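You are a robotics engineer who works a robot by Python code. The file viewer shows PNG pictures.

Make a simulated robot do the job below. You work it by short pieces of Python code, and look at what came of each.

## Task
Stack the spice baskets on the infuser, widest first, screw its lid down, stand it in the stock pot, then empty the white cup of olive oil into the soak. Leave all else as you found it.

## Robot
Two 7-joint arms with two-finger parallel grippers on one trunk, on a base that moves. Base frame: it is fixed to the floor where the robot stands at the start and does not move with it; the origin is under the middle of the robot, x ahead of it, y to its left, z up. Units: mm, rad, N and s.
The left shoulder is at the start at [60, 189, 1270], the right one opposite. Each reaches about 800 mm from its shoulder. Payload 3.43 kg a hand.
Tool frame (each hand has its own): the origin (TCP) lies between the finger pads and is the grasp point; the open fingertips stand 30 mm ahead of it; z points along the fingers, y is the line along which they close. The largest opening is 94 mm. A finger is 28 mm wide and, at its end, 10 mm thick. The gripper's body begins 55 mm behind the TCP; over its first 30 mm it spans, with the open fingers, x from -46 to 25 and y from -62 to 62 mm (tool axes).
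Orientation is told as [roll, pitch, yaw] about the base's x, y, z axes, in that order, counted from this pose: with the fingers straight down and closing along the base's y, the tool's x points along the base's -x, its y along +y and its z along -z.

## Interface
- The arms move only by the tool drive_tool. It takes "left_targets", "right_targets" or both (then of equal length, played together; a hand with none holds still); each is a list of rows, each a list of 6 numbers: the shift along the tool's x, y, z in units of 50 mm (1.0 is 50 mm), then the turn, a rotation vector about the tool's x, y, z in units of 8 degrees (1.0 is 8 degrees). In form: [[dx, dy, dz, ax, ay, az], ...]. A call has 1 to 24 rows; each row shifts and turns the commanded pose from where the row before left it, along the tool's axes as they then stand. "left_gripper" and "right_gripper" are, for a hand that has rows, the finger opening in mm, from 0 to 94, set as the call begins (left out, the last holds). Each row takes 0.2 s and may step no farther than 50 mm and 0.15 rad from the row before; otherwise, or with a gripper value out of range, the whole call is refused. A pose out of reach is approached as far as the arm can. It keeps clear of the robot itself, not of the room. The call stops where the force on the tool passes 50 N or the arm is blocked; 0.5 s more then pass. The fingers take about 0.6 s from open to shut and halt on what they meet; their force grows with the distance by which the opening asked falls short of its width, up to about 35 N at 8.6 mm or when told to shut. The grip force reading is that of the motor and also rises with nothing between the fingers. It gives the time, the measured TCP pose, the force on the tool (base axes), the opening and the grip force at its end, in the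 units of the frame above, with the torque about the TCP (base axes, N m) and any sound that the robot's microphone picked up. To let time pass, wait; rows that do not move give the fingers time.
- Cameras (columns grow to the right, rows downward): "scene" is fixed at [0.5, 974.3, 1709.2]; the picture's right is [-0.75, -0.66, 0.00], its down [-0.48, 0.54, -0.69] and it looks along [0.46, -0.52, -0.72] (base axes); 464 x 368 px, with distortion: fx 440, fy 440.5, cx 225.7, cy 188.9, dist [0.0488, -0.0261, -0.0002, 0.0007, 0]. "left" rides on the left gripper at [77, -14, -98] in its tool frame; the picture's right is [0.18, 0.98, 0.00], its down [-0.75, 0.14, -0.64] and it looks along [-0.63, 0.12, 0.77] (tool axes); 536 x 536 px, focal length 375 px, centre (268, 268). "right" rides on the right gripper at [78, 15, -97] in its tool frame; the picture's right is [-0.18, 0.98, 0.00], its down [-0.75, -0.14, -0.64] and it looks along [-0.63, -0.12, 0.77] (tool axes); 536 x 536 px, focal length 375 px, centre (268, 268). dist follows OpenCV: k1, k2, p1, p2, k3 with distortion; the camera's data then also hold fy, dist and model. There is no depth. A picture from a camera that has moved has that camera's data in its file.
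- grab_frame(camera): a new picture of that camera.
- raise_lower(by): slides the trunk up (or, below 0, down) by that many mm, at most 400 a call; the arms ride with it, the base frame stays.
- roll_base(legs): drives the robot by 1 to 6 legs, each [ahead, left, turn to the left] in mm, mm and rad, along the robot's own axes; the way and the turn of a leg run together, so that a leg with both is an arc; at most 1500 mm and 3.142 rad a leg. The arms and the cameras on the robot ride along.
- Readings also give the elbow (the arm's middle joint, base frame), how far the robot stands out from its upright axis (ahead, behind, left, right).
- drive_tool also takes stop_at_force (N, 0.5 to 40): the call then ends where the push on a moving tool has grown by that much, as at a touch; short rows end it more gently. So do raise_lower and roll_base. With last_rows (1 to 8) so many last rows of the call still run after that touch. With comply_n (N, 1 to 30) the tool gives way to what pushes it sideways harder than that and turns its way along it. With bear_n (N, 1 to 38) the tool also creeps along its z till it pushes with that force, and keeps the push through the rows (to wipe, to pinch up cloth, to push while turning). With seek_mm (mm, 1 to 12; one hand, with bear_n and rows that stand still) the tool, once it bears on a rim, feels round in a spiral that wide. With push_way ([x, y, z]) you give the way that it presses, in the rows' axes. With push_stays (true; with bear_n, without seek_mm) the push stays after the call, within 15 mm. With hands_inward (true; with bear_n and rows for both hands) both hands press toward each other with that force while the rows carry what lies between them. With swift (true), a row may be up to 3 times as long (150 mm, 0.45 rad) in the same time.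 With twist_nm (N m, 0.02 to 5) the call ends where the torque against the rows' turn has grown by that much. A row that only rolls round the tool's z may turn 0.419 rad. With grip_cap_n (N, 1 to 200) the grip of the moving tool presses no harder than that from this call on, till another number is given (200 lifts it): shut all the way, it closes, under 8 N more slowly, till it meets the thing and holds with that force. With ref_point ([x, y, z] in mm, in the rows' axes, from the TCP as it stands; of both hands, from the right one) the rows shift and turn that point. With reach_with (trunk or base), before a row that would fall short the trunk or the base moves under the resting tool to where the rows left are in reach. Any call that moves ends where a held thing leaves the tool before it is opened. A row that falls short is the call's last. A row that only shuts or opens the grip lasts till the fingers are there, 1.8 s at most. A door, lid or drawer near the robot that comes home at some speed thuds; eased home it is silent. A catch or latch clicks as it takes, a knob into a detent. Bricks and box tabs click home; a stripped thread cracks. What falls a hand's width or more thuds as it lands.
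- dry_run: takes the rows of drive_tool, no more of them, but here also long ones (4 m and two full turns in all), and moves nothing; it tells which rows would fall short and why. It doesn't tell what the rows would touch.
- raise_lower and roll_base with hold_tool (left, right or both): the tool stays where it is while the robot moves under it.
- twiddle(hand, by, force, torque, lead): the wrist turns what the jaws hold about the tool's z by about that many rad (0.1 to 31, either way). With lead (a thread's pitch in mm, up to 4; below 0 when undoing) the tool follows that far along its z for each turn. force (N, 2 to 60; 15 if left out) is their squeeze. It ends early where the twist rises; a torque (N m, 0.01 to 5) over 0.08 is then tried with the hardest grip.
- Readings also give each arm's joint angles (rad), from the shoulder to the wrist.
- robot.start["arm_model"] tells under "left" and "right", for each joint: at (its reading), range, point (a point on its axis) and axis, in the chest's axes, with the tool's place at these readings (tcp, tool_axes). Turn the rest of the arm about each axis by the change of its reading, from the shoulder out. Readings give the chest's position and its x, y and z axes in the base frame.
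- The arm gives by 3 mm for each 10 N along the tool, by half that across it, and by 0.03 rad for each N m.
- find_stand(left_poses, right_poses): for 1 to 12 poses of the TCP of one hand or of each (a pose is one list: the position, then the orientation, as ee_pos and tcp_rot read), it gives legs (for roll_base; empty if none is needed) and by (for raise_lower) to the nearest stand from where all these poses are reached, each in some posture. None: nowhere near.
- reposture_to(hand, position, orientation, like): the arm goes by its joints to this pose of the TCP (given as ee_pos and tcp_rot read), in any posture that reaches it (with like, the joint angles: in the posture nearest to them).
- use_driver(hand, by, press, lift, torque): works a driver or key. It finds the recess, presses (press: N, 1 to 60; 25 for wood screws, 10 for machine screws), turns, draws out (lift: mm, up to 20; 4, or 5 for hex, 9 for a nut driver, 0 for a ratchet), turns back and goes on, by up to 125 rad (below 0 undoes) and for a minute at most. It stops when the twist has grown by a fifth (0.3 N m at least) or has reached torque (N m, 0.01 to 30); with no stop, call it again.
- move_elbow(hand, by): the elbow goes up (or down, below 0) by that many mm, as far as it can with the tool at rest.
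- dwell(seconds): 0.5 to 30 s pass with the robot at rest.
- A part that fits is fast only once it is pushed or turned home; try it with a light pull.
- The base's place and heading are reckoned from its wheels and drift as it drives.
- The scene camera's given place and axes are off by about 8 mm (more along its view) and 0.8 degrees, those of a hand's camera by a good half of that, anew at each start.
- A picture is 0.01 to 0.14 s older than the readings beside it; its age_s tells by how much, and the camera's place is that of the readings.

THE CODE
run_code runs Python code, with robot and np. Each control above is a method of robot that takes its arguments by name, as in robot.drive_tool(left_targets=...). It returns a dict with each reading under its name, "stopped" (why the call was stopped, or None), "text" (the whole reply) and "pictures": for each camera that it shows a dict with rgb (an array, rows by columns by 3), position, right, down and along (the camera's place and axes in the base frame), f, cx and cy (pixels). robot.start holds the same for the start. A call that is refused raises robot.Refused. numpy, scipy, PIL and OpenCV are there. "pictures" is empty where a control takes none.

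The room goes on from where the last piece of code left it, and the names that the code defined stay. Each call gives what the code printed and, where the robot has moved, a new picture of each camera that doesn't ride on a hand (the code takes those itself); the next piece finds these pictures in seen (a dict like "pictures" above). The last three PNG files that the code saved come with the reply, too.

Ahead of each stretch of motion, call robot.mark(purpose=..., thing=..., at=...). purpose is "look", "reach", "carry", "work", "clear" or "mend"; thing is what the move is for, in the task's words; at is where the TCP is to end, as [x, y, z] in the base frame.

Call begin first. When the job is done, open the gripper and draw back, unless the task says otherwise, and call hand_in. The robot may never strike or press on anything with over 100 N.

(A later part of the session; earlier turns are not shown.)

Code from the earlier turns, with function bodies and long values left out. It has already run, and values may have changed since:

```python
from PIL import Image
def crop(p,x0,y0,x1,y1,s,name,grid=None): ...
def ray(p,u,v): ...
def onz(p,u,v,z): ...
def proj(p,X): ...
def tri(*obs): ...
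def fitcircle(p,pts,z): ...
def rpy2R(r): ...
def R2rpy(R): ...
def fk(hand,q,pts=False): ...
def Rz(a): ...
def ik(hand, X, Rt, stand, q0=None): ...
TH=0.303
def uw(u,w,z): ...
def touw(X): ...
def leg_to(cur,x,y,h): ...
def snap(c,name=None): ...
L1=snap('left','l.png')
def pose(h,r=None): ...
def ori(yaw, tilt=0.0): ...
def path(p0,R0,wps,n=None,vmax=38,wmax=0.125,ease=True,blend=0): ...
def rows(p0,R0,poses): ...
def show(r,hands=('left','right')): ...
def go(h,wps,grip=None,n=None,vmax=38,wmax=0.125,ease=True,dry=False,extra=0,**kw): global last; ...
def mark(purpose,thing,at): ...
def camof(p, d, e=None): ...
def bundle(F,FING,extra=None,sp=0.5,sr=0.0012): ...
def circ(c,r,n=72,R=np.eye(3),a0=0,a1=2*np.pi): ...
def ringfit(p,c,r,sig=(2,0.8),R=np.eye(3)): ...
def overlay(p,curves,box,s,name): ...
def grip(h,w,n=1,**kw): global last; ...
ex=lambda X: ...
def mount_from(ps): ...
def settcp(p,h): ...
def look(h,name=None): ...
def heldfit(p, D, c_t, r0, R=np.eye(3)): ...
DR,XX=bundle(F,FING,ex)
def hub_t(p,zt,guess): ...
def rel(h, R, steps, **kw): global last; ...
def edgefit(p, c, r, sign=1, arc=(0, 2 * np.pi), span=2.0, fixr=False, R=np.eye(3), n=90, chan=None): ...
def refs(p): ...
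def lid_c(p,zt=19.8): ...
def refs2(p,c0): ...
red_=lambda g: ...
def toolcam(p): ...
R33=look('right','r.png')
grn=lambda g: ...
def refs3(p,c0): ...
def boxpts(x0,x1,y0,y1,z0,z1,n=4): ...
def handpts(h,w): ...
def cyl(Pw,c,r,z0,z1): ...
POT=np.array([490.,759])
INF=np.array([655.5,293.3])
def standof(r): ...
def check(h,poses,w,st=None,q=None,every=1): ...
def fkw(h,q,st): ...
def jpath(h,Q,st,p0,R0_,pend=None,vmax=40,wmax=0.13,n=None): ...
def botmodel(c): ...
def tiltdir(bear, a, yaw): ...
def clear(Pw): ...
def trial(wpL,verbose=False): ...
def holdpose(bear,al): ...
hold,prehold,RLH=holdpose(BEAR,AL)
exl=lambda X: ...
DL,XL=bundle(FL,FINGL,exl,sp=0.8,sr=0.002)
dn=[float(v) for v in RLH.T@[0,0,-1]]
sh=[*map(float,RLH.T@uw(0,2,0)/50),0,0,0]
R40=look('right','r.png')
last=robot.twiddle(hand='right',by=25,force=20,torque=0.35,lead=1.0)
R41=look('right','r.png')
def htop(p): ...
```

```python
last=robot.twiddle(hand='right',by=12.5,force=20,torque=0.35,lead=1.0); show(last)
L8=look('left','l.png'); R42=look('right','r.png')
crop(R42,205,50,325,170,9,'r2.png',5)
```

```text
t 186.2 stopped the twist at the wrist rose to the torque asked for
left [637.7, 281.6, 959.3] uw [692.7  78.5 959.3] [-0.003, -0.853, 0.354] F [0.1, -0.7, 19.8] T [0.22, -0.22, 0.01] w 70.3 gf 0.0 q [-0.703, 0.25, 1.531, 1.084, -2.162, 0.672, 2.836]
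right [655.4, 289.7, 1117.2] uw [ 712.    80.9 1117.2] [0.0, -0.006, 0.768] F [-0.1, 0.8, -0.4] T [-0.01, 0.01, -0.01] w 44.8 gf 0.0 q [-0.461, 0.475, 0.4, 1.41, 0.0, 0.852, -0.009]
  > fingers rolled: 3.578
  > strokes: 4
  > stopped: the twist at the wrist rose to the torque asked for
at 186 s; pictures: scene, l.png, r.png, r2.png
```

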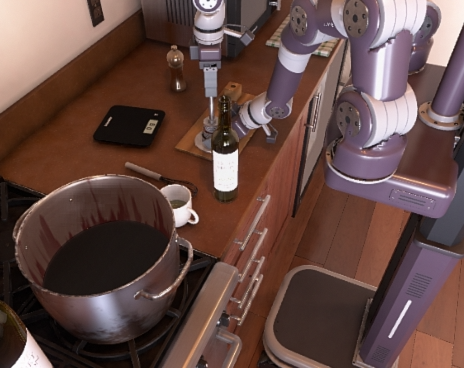

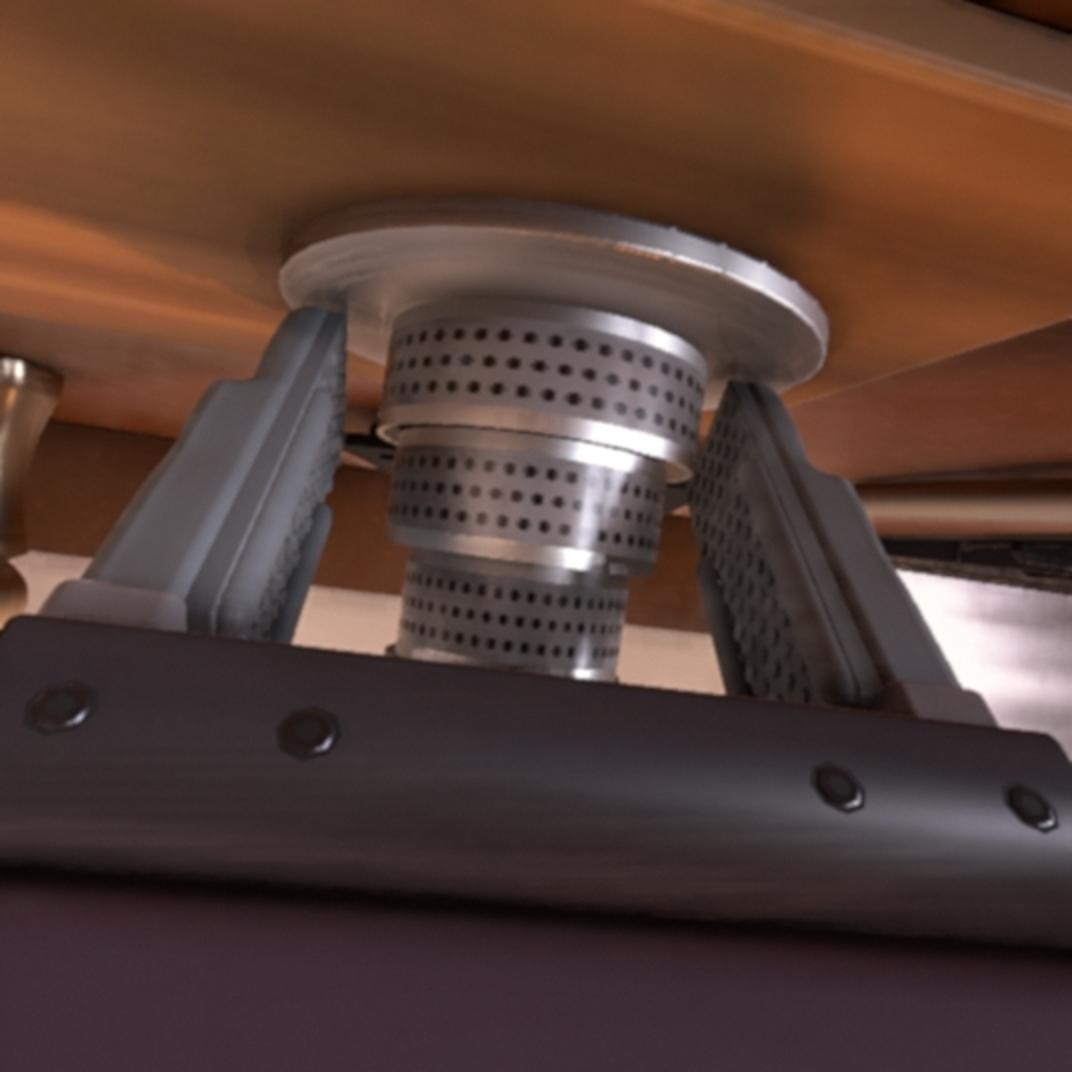

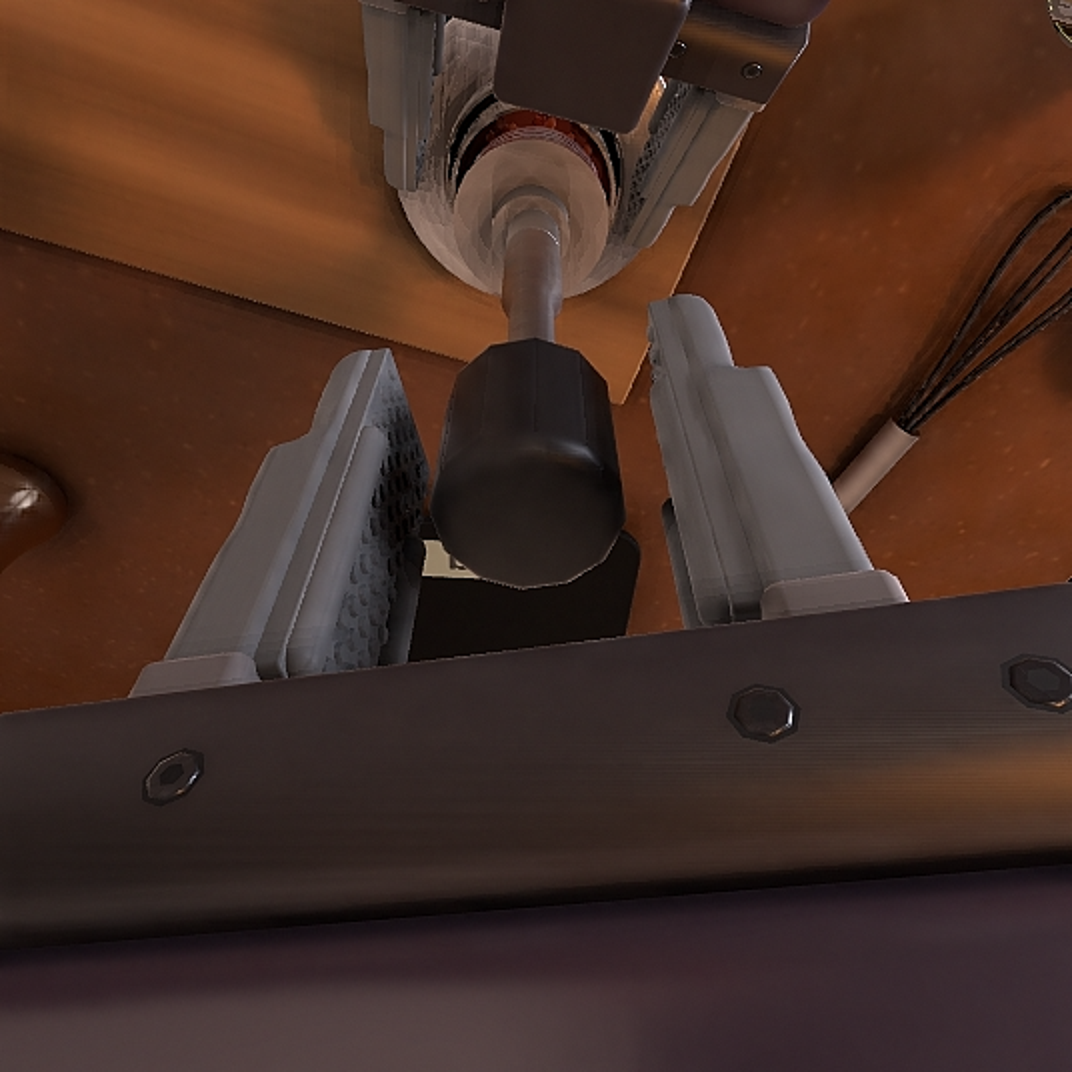

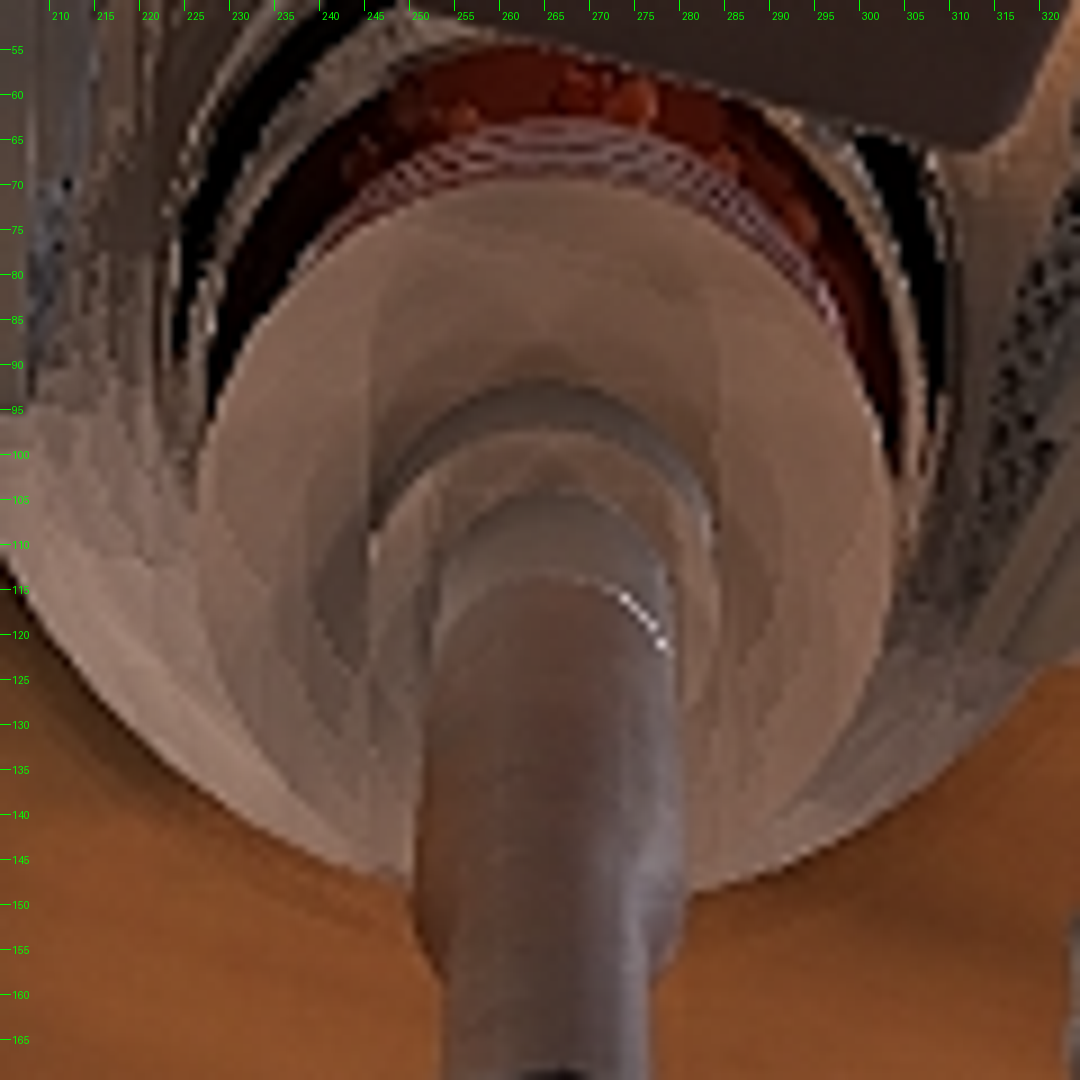

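```python
pl,Rl=pose('left')
w1=uw(668,79,1005)
mark('clear','infuser foot',w1)
go('left',[(pl+uw(-2,0,14),RLH),(w1,RLH)],vmax=18,extra=1)
L9=look('left','l.png')
crop(L9,190,190,310,310,8,'l2.png',5)
```

```text
t 187.5 stopped None
left [612.3, 277.3, 999.1] uw [667.1  82.  999.1] [0.002, -0.821, 0.352] F [-0.8, 0.1, -0.9] T [0.0, 0.01, 0.02] w 70.3 gf 0.0 q [-0.747, 0.014, 1.517, 1.309, -2.065, 0.641, 2.773]
  > left joints allow a turn about the tool's z of: [4.887, -0.349]
at 188 s; pictures: scene, l.png, l2.png
```

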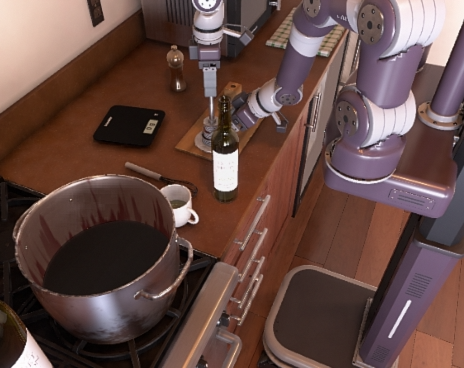

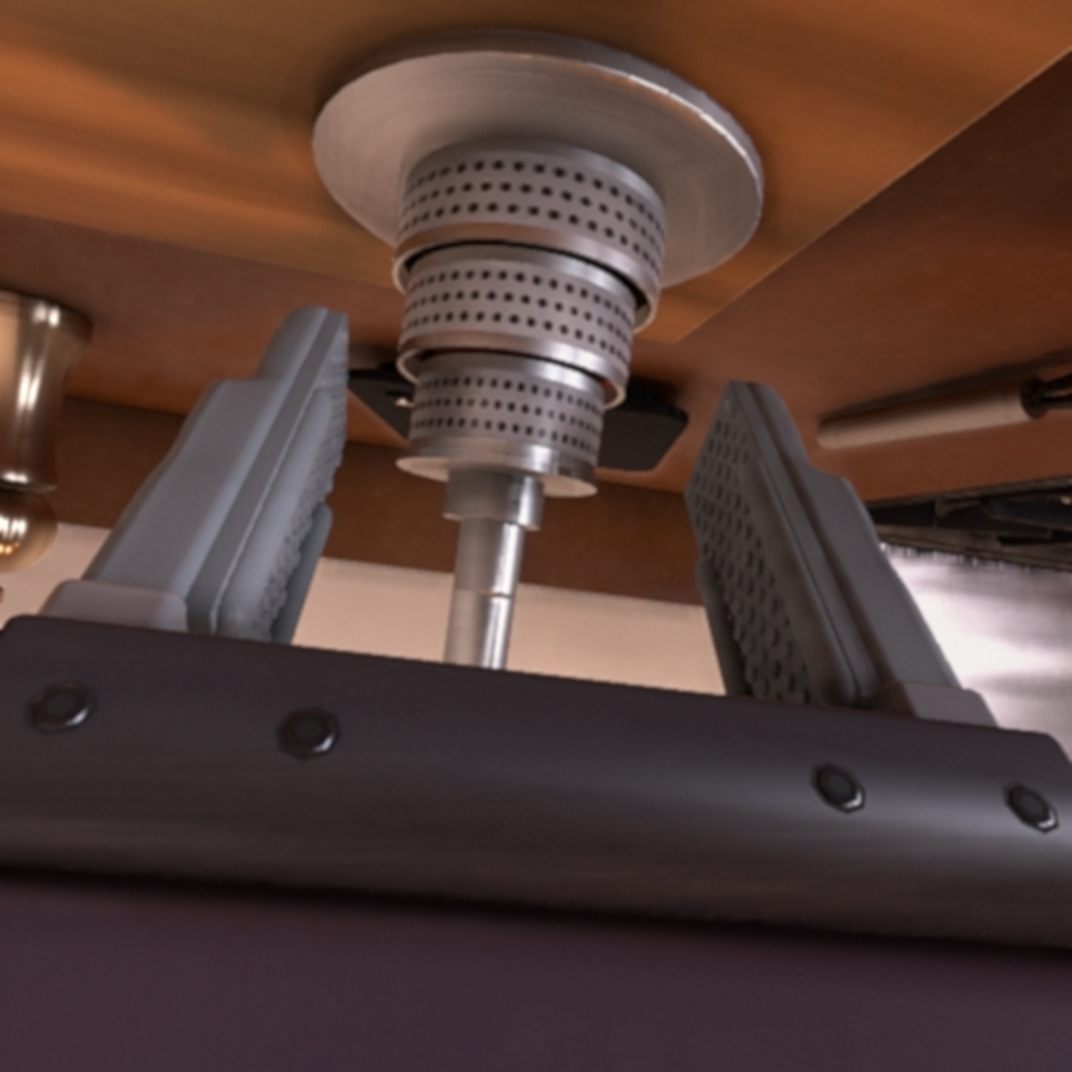

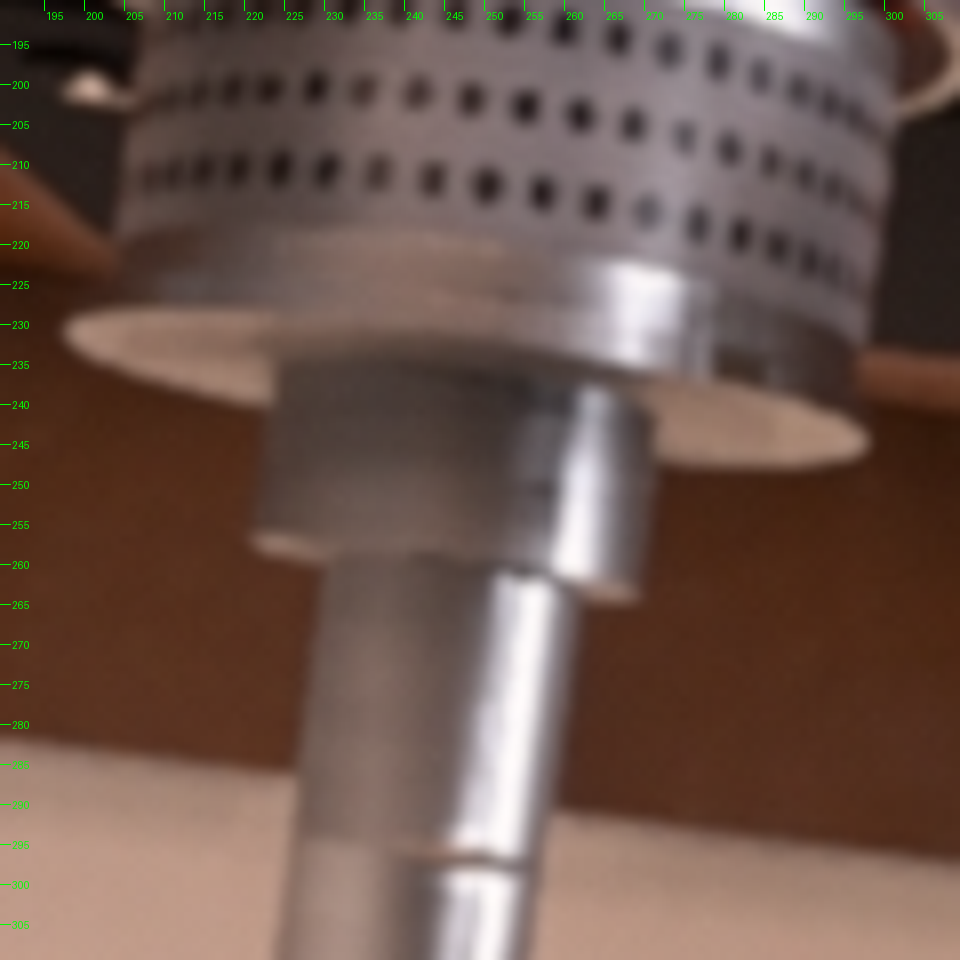

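```python
pl,Rl=pose('left'); pr,Rr=pose('right')
C=camof(L9,DL); print(touw(onz(C,244.5,260.5,1002.0)),touw(pr))
HC=np.array([655.0,290.0]); print(touw([*HC,0]))
RG=ori(TH,np.radians(25))
gpL=np.array([*HC,1116.0]); preL=gpL+uw(-30,0,8)
wR=[(pr+[0,0,48],Rr),(pr+uw(-30,-90,62),ori(0.55,0)),(uw(590,-170,1185),ori(TH,0))]
wL=[(uw(664,80,1075),ori(TH+0.03,np.radians(36))),(preL,RG)]
psR=path(pr,Rr,wR,vmax=36); nR=len(psR)
psL=[(pl,Rl)]*4+path(pl,Rl,wL,n=nR+1-4,vmax=25); psR=psR+[psR[-1]]
print(len(psR),len(psL))
check('left',psL[3:]+[(gpL,RG)],60)
print(robot.dry_run(left_targets=rows(pl,Rl,psL+[(gpL,RG)]),right_targets=rows(pr,Rr,psR+[psR[-1]]))['text'])
# later reach over the pot, trunk at its top
st=list(standof(last)); st[3]=1415
q=[-0.5,0.5,0.4,1.6,-0.6,0.4,1.0]
for u,w,z,b in [(714,80,1276,0),(725,100,1325,0),(740,260,1335,0.2),(730,450,1335,0.5),(715,605,1335,0.7),(715,605,1120,0.7)]:
    q,e=ik('left',uw(u,w,z),ori(TH+b,np.radians(25)),st,q); print(u,w,z,q.round(2),e)
```

```text
[ 682.41370891   77.54879984 1002.        ] [ 714.48549868   82.56974127 1118.3       ]
[711.69350397  81.34713524   0.        ]
12 12
0 [667.  82. 998.] [-0.75  0.02  1.52  1.3  -2.07  0.64  2.78] 0.0 {'bottle': 76, 'pot': 300, 'inf': 7, 'ctr': 57}
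1 [ 667.   82. 1008.] [-0.74 -0.01  1.49  1.34 -2.05  0.61  2.74] 0.0 {'bottle': 77, 'pot': 300, 'inf': 9, 'ctr': 66}
2 [ 666.   81. 1026.] [-0.72 -0.05  1.4   1.43 -1.98  0.54  2.65] 0.0 {'bottle': 77, 'pot': 300, 'inf': 18, 'ctr': 84}
3 [ 665.   81. 1044.] [-0.71 -0.06  1.29  1.52 -1.89  0.48  2.55] 0.0 {'bottle': 77, 'pot': 300, 'inf': 26, 'ctr': 102}
4 [ 664.   80. 1063.] [-0.69 -0.06  1.16  1.61 -1.79  0.43  2.43] 0.0 {'bottle': 77, 'pot': 302, 'inf': 26, 'ctr': 120}
5 [ 666.   80. 1081.] [-0.67 -0.01  0.98  1.71 -1.66  0.38  2.27] 0.0 {'bottle': 77, 'pot': 303, 'inf': 25, 'ctr': 138}
6 [ 672.   81. 1098.] [-0.63  0.1   0.73  1.83 -1.46  0.32  2.03] 0.0 {'bottle': 80, 'pot': 305, 'inf': 20, 'ctr': 155}
7 [ 679.   81. 1115.] [-0.59  0.23  0.44  1.95 -1.14  0.28  1.67] 0.0 {'bottle': 88, 'pot': 306, 'inf': 14, 'ctr': 172}
8 [ 682.   81. 1124.] [-0.57  0.29  0.31  2.   -0.93  0.29  1.44] 0.0 {'bottle': 93, 'pot': 307, 'inf': 12, 'ctr': 180}
9 [ 712.   81. 1116.] [-0.53  0.39  0.26  1.93 -0.86  0.28  1.33] 0.0 {'bottle': 101, 'pot': 303, 'inf': 12, 'ctr': 172}
every row is in reach
714 80 1276 [-0.53  0.25  0.51  1.75 -0.73  0.33  1.19] 0.0
725 100 1325 [-0.46  0.21  0.39  1.79 -0.49  0.41  0.89] 0.0
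740 260 1335 [-0.06  0.15  0.35  1.89 -0.32  0.34  0.54] 0.0
730 450 1335 [ 0.41  0.24  0.31  1.79 -0.11  0.36  0.19] 0.0
715 605 1335 [ 0.71  0.48  0.23  1.51  0.01  0.49 -0.02] 0.0
715 605 1120 [ 0.71  0.86  0.44  1.36  0.09  0.05 -0.1 ] 0.0
at 188 s; pictures: scene
```

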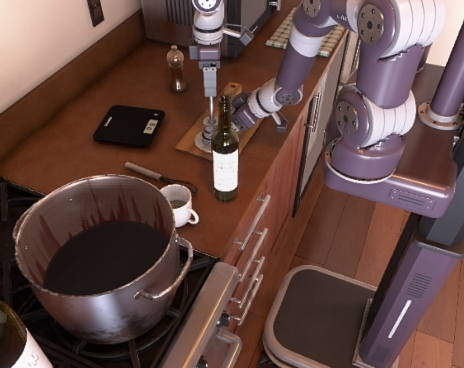

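```python
TG=np.radians(21); RG=ori(TH,TG); preL=gpL+uw(-26,0,10)
wL=[(uw(662,80,1075),ori(TH+0.03,np.radians(35))),(preL,RG)]
psL=[(pl,Rl)]*4+path(pl,Rl,wL,n=nR+3-4,vmax=25); psR2=psR+[psR[-1]]*2
psL=psL+[psL[-1]]; psR2=psR2+[psR2[-1]]
t_=robot.dry_run(left_targets=rows(pl,Rl,psL),right_targets=rows(pr,Rr,psR2))['text']; print(t_)
assert t_.startswith('every')
mark('reach','infuser',gpL)
last=robot.drive_tool(left_targets=rows(pl,Rl,psL),right_targets=rows(pr,Rr,psR2),left_gripper=66); show(last)
L10=look('left','l.png')
C=camof(L10,DL)
overlay(C,[circ([*HC,1126.5],15,12,a0=np.radians(1),a1=np.radians(361)),circ([*HC,1096.5],15,12,a0=np.radians(1),a1=np.radians(361)),circ([*HC,1002.5],11,24),circ([*HC,928],50.3)],(170,0,370,340),4,'l2.png')
```

```text
every row is in reach
t 191.5 stopped None
left [629.3, 281.5, 1127.7] uw [ 684.6   80.9 1127.7] [0.004, -0.366, 0.305] F [0.5, 0.5, 1.1] T [-0.02, -0.04, -0.01] w 66.1 gf 0.0 q [-0.548, 0.302, 0.414, 1.88, -0.709, 0.3, 1.211]
right [613.2, 11.4, 1183.3] uw [ 588.7 -172.1 1183.3] [0.001, 0.0, 0.304] F [0.3, -0.3, 0.7] T [0.02, 0.0, 0.02] w 44.8 gf 0.0 q [0.199, -0.188, 0.654, 1.943, 0.0, 0.731, -0.202]
  > left joints allow a turn about the tool's z of: [4.189, -1.92]
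  > right joints allow a turn about the tool's z of: [3.142, -2.793]
at 191 s; pictures: scene, l.png, l2.png
```

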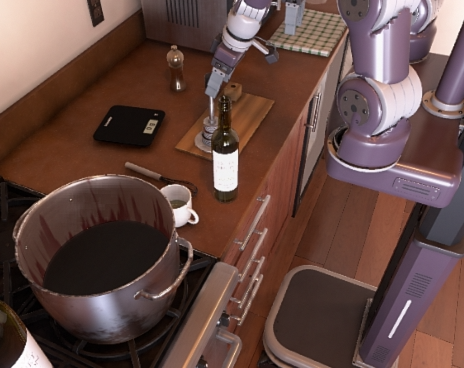

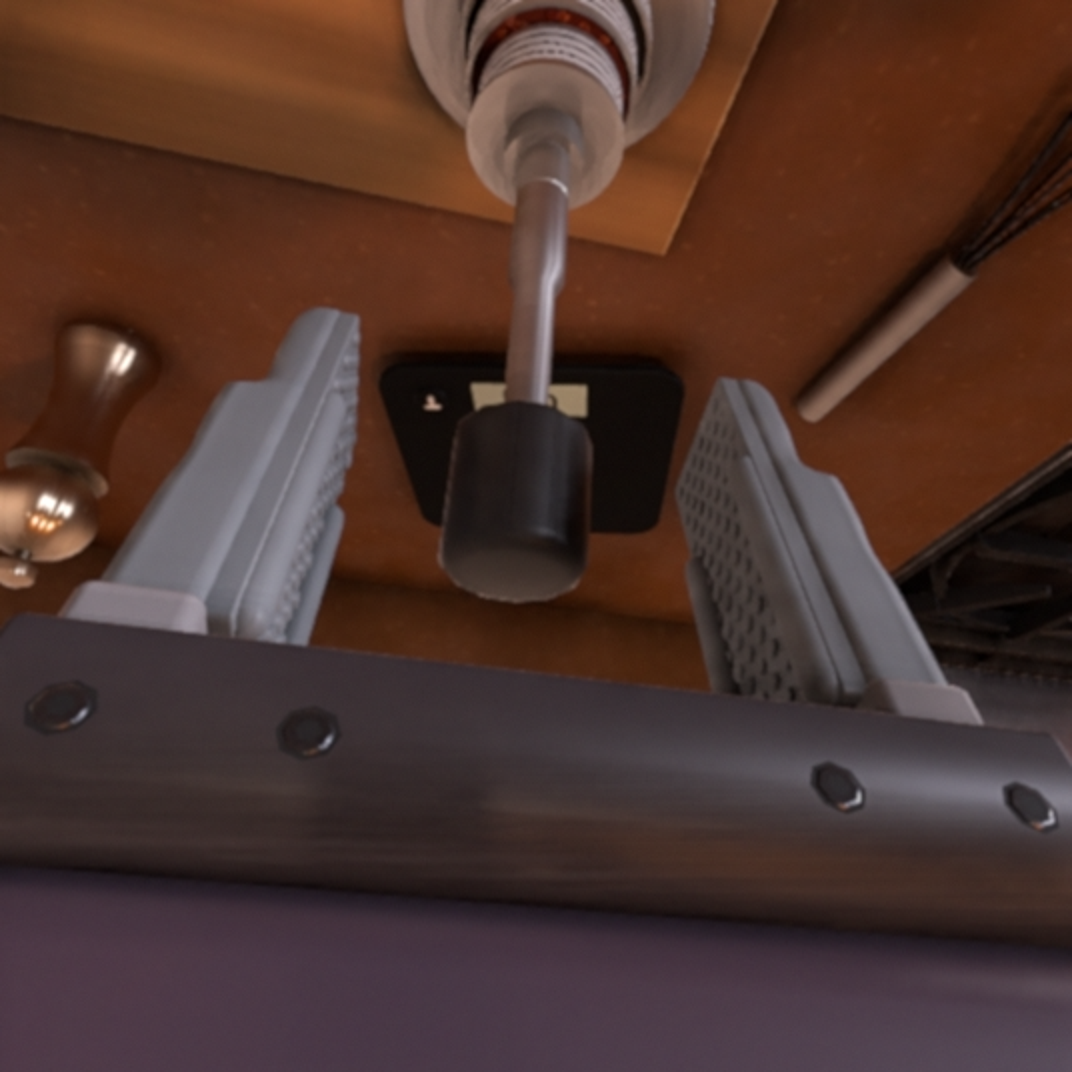

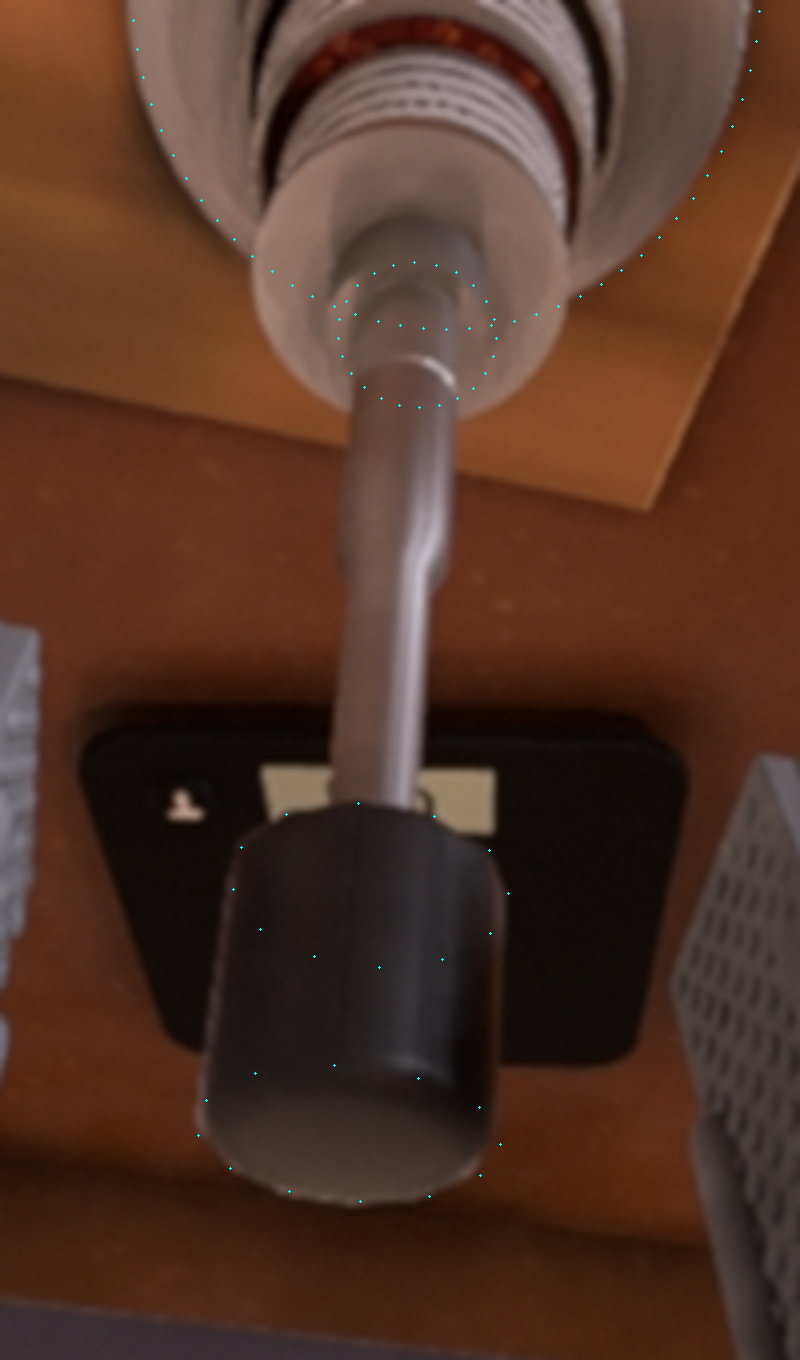

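```python
gpL=np.array([*HC,1111.0])+uw(0,-0.6,0)-RG@[0,0,7]
go('left',[(gpL,RG)],grip=44,vmax=12)
grip('left',0,grip_cap_n=200)
L11=look('left'); pG,RGm=pose('left'); foot_t=RGm.T@(np.array([*HC,922.8])-pG); print(foot_t)
print(last['trunk travel left (down, up)'])
mark('carry','infuser',uw(715,600,1120))
last=robot.raise_lower(by=float(last['trunk travel left (down, up)'][1])-4); show(last); print(last['chest position'])
L12=look('left','l.png')
```

```text
t 192.5 stopped None
left [652.1, 290.2, 1117.7] uw [ 709.    82.4 1117.7] [-0.003, -0.365, 0.308] F [0.5, 0.4, 0.3] T [-0.02, 0.0, 0.02] w 44.3 gf 0.0 q [-0.506, 0.391, 0.377, 1.819, -0.656, 0.29, 1.122]
  > left joints allow a turn about the tool's z of: [4.189, -2.094]
t 193.5 stopped None
left [654.2, 290.6, 1117.5] uw [ 711.1   82.2 1117.5] [-0.005, -0.364, 0.31] F [1.5, 1.1, -0.5] T [0.03, 0.05, -0.01] w 29.1 gf 34.9 q [-0.506, 0.396, 0.368, 1.817, -0.641, 0.293, 1.107]
  > left joints allow a turn about the tool's z of: [4.189, -2.094]
[ 6.85650764e+01 -1.87903786e-02  1.82584062e+02]
[-857.0, 133.0]
t 195.6 stopped None
left [653.4, 289.9, 1246.2] uw [ 710.1   81.7 1246.2] [-0.002, -0.361, 0.306] F [-0.2, -0.4, -6.4] T [0.03, 0.01, -0.01] w 29.1 gf 34.9 q [-0.508, 0.389, 0.368, 1.82, -0.632, 0.298, 1.098]
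right [613.1, 11.9, 1311.4] uw [ 588.7 -171.6 1311.4] [0.001, 0.002, 0.304] F [0.0, 0.1, -0.6] T [0.02, 0.0, 0.01] w 44.8 gf 0.0 q [0.199, -0.182, 0.634, 1.953, 0.0, 0.735, -0.202]
[222.3, 146.7, 1409.9]
at 196 s; pictures: scene, l.png
```

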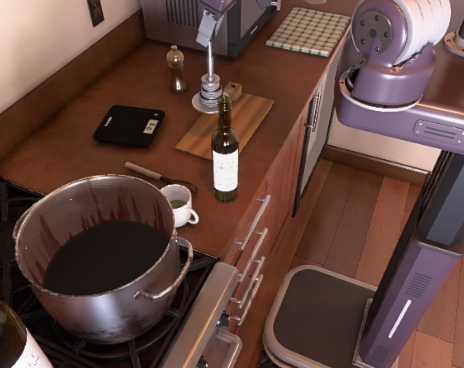

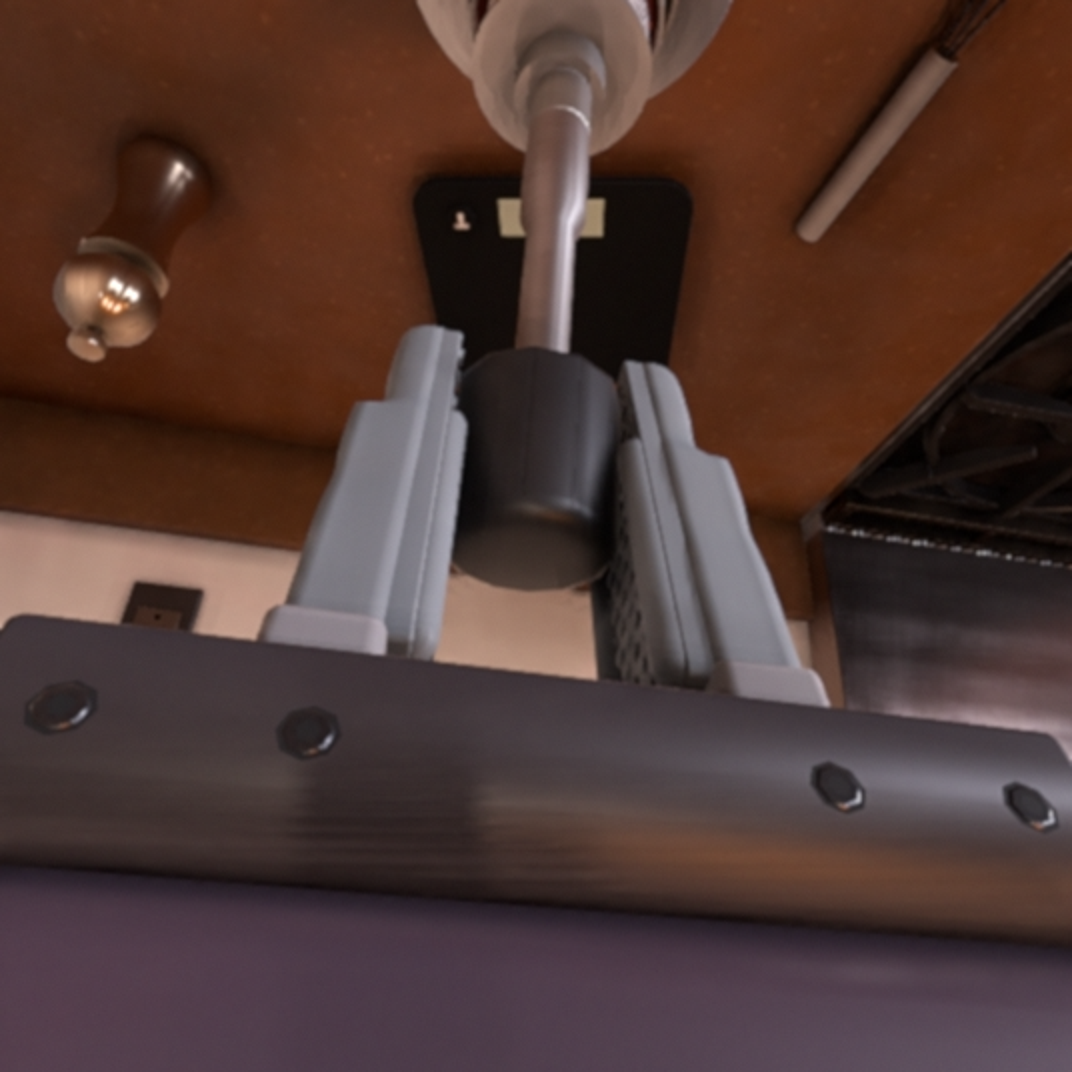

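```python
pr,Rr=pose('right')
for bear,al,wr in [(0.75,1.25,(540,-230,1470)),(0.75,1.25,(560,-200,1490)),(0.65,1.25,(560,-220,1490))]:
    Rk=ori(TH+bear,al); pk=uw(*wr)+Rk@[0,0,205]
    ps=path(pr,Rr,[(pk,Rk)]); print(touw(pk).round(),len(ps),robot.dry_run(right_targets=rows(pr,Rr,ps))['text'][:150])
    q=check('right',ps,60,every=3)
```

```text
[ 682.  -97. 1405.] 13 right hand would fall short: row 12, 13 (row 12: joint 6 at its end (1 is at the shoulder); short by 12.0 mm and 0.105 rad; another posture of the arm
0 [ 593. -168. 1315.] [ 0.2  -0.21  0.64  1.97  0.05  0.7  -0.27] 0.0 {'bottle': 371, 'pot': 600, 'inf': 269, 'ctr': 373}
3 [ 616. -150. 1339.] [ 0.27 -0.29  0.6   2.09  0.51  0.53 -0.88] 0.0 {'bottle': 359, 'pot': 587, 'inf': 266, 'ctr': 391}
6 [ 639. -131. 1362.] [ 0.37 -0.29  0.56  2.17  1.18  0.58 -1.73] 0.0 {'bottle': 351, 'pot': 578, 'inf': 268, 'ctr': 415}
9 [ 663. -113. 1386.] [ 0.44 -0.29  0.69  2.12  1.55  0.85 -2.27] 0.0 {'bottle': 347, 'pot': 569, 'inf': 272, 'ctr': 437}
12 [ 682.  -97. 1405.] [ 0.38 -0.29  0.76  2.05  1.73  0.94 -2.48] 24.7 {'bottle': 347, 'pot': 564, 'inf': 280, 'ctr': 427}
[ 702.  -67. 1425.] 13 right hand would fall short: row 13 (row 13: joint 2, 6 at its end (1 is at the shoulder); short by 9.0 mm and 0.07 rad; another posture of the arm re
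0 [ 593. -167. 1316.] [ 0.2  -0.21  0.64  1.96  0.04  0.71 -0.26] 0.0 {'bottle': 370, 'pot': 599, 'inf': 268, 'ctr': 374}
3 [ 622. -141. 1345.] [ 0.23 -0.29  0.59  2.07  0.47  0.54 -0.81] 0.0 {'bottle': 353, 'pot': 580, 'inf': 263, 'ctr': 397}
6 [ 650. -115. 1373.] [ 0.29 -0.29  0.54  2.15  1.15  0.55 -1.61] 0.0 {'bottle': 342, 'pot': 567, 'inf': 265, 'ctr': 426}
9 [ 679.  -89. 1402.] [ 0.32 -0.29  0.64  2.1   1.59  0.77 -2.19] 0.0 {'bottle': 337, 'pot': 555, 'inf': 272, 'ctr': 453}
12 [ 702.  -67. 1425.] [ 0.29 -0.29  0.77  1.98  1.78  0.94 -2.43] 10.9 {'bottle': 340, 'pot': 548, 'inf': 285, 'ctr': 447}
[ 715. -102. 1425.] 13 right hand would fall short: row 13 (row 13: joint 2, 6 at its end (1 is at the shoulder); short by 5.0 mm and 0.035 rad; another posture of the arm r
0 [ 594. -169. 1316.] [ 0.2  -0.2   0.64  1.96  0.04  0.71 -0.26] 0.0 {'bottle': 371, 'pot': 601, 'inf': 269, 'ctr': 374}
3 [ 626. -151. 1345.] [ 0.25 -0.29  0.6   2.05  0.45  0.54 -0.78] 0.0 {'bottle': 362, 'pot': 590, 'inf': 268, 'ctr': 398}
6 [ 657. -134. 1373.] [ 0.32 -0.29  0.57  2.12  1.14  0.53 -1.6 ] 0.0 {'bottle': 359, 'pot': 583, 'inf': 272, 'ctr': 426}
9 [ 689. -117. 1402.] [ 0.38 -0.29  0.67  2.06  1.6   0.75 -2.18] 0.0 {'bottle': 362, 'pot': 578, 'inf': 282, 'ctr': 453}
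12 [ 715. -102. 1425.] [ 0.37 -0.29  0.82  1.92  1.79  0.94 -2.42] 7.9 {'bottle': 370, 'pot': 577, 'inf': 297, 'ctr': 447}
at 196 s; pictures: scene
```

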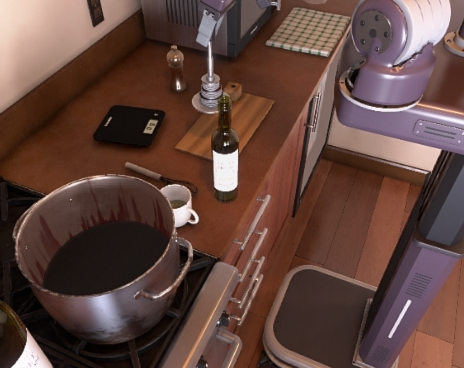

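```python
C=camof(L12,DL); print('backsplash foot',[touw(onz(C,u,v,910)).round() for u,v in [(0,199),(160,223),(395,260)]])
Rk=ori(TH+0.65,1.15); pk=uw(555,-200,1498)+Rk@[0,0,205]
ps=path(pr,Rr,[(pk,Rk)]); t_=robot.dry_run(right_targets=rows(pr,Rr,ps))['text']; print(touw(pk),t_[:150])
if t_.startswith('every'):
    mark('look','headroom over the stock pot',pk)
    go('right',[(pk,Rk)],grip=94)
    R43=look('right'); Image.fromarray(R43['rgb'][::-1,::-1]).resize((1072,1072),Image.BICUBIC).save('r.png')
```

```text
backsplash foot [array([1212., -337.,  910.]), array([1208.,  -56.,  910.]), array([1209.,  413.,  910.])]
[ 703.96049987  -86.7595727  1414.26007462] every row is in reach
t 198.6 stopped None
right [696.3, 127.8, 1415.1] uw [ 702.7  -85.8 1415.1] [-0.015, -1.154, 0.965] F [-0.1, -0.4, -0.4] T [-0.03, -0.03, -0.02] w 93.5 gf 0.1 q [0.332, -0.182, 0.634, 2.094, 1.822, 0.902, -2.513]
  > right joints allow a turn about the tool's z of: [5.585, -0.524]
at 199 s; pictures: scene, r.png
```

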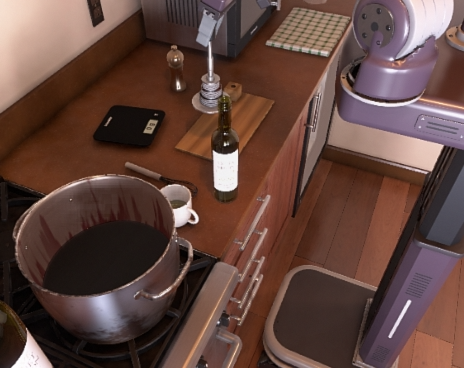

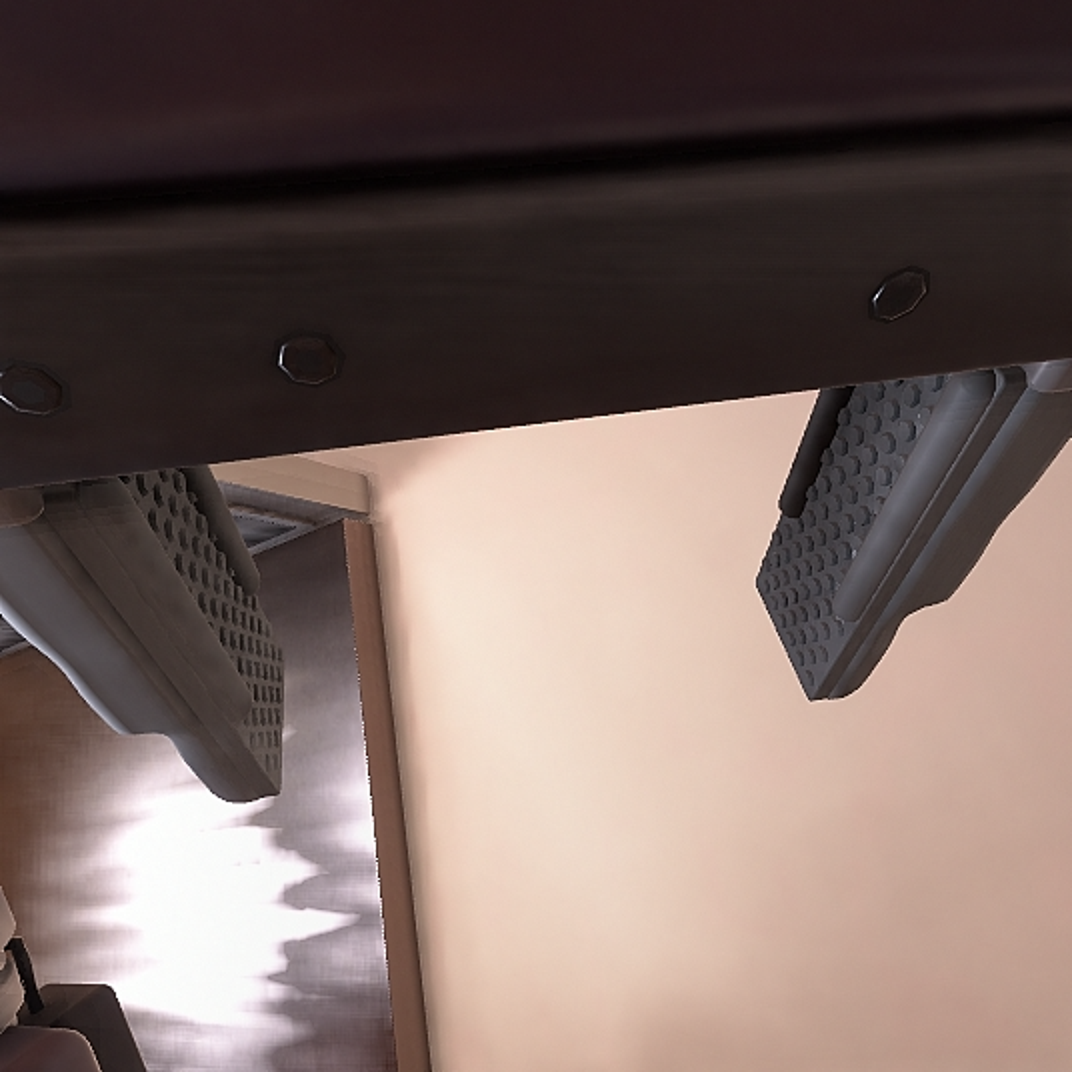

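```python
C=camof(R43,DR)
def onplane(p,u,v,ax,val):
    o,d=ray(p,u,v); o=touw(o); d=touw(d); return (o+d*(val-o[ax])/d[ax]).round()
fl=lambda x,y:(535-(x-.5)/2,535-(y-.5)/2)
for U in (1210,1230): print(onplane(C,*fl(372,519),0,U),onplane(C,*fl(368,474),0,U),onplane(C,*fl(430,1065),0,U))
for W in (400,420,440): print(W,onplane(C,*fl(372,519),1,W),onplane(C,*fl(220,481),1,W))
print(touw(C['position']))
```

```text
[1210.  415. 1662.] [1210.  414. 1717.] [1210.  417. 1118.]
[1230.  433. 1671.] [1230.  432. 1727.] [1230.  436. 1109.]
400 [1194.  400. 1655.] [1004.  400. 1659.]
420 [1215.  420. 1665.] [1019.  420. 1669.]
440 [1237.  440. 1674.] [1034.  440. 1679.]
[ 602.95055306 -146.4886822  1391.89823835]
at 199 s; pictures: none, as the robot has not moved
```

```python
overlay(camof(L1,DL),[circ([*POT,1105],135,120),circ([*POT,922],124,120),circ([*POT,1010],130,120)],(100,190,440,380),4,'l.png')
crop(R33,0,240,130,360,9,'r.png',10)
pl,Rl=pose('left')
ZC=1332
PT=uw(704,606,0)
def infpose(u,w,z,b):
    R=ori(TH+b,TG); f=R@foot_t; return (uw(u,w,z)-[f[0],f[1],0],R)
wpC=[infpose(722,100,1300,0.03),infpose(738,180,ZC,0.12),infpose(742,280,ZC,0.25),infpose(730,450,ZC,0.5),infpose(704,606,ZC,0.62)]
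ps=path(pl,Rl,wpC,vmax=30); check('left',ps,30,every=2)
print(len(ps),robot.dry_run(left_targets=rows(pl,Rl,ps))['text'])
for p,R in ps:
    f=p+R@foot_t; c=clear(circ(f,51,24)); print(touw(f).round(),int(c['bottle']),int(c['pot']),end=' | ')
```

```text
0 [ 712.   86. 1260.] [-0.49  0.39  0.36  1.83 -0.61  0.3   1.07] 0.0 {'bottle': 151, 'pot': 350, 'inf': 94, 'ctr': 316}
2 [ 723.  113. 1305.] [-0.42  0.33  0.26  1.86 -0.44  0.39  0.85] 0.0 {'bottle': 165, 'pot': 345, 'inf': 140, 'ctr': 362}
4 [ 734.  165. 1326.] [-0.29  0.29  0.23  1.89 -0.34  0.42  0.68] 0.0 {'bottle': 158, 'pot': 313, 'inf': 166, 'ctr': 383}
6 [ 738.  221. 1332.] [-0.14  0.27  0.21  1.92 -0.29  0.41  0.56] 0.0 {'bottle': 154, 'pot': 275, 'inf': 193, 'ctr': 388}
8 [ 741.  278. 1332.] [ 0.    0.27  0.21  1.92 -0.23  0.4   0.44] 0.0 {'bottle': 162, 'pot': 238, 'inf': 227, 'ctr': 388}
10 [ 737.  335. 1332.] [ 0.15  0.28  0.2   1.92 -0.17  0.39  0.34] 0.0 {'bottle': 173, 'pot': 209, 'inf': 269, 'ctr': 388}
12 [ 733.  393. 1332.] [ 0.29  0.31  0.19  1.89 -0.12  0.4   0.23] 0.0 {'bottle': 188, 'pot': 193, 'inf': 316, 'ctr': 388}
14 [ 729.  450. 1332.] [ 0.42  0.36  0.17  1.83 -0.07  0.42  0.14] 0.0 {'bottle': 206, 'pot': 191, 'inf': 364, 'ctr': 388}
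16 [ 719.  506. 1332.] [ 0.55  0.41  0.15  1.76  0.    0.46 -0.01] 0.0 {'bottle': 234, 'pot': 191, 'inf': 405, 'ctr': 388}
18 [ 710.  563. 1332.] [ 0.67  0.49  0.13  1.65  0.06  0.51 -0.12] 0.0 {'bottle': 270, 'pot': 191, 'inf': 448, 'ctr': 388}
20 [ 703.  605. 1332.] [ 0.75  0.56  0.1   1.56  0.09  0.56 -0.19] 0.0 {'bottle': 300, 'pot': 191, 'inf': 482, 'ctr': 388}
21 every row is in reach
[ 713.   86. 1065.] 116 306 | [ 719.   95. 1092.] 112 296 | [ 725.  113. 1110.] 102 279 | [ 730.  139. 1121.] 88 254 | [ 735.  165. 1131.] 77 229 | [ 739.  193. 1137.] 70 203 | [ 740.  221. 1137.] 63 175 | [ 741.  250. 1137.] 61 147 | [ 742.  279. 1137.] 65 120 | [ 740.  307. 1137.] 71 92 | [ 738.  336. 1137.] 82 66 | [ 736.  365. 1137.] 96 42 | [ 734.  393. 1137.] 114 30 | [ 732.  422. 1137.] 135 29 | [ 730.  450. 1137.] 156 29 | [ 725.  479. 1137.] 178 29 | [ 721.  507. 1137.] 202 29 | [ 716.  535. 1137.] 225 29 | [ 711.  564. 1137.] 250 29 | [ 706.  592. 1137.] 275 29 | [ 704.  606. 1137.] 288 29 |
at 199 s; pictures: scene, l.png, r.png
```

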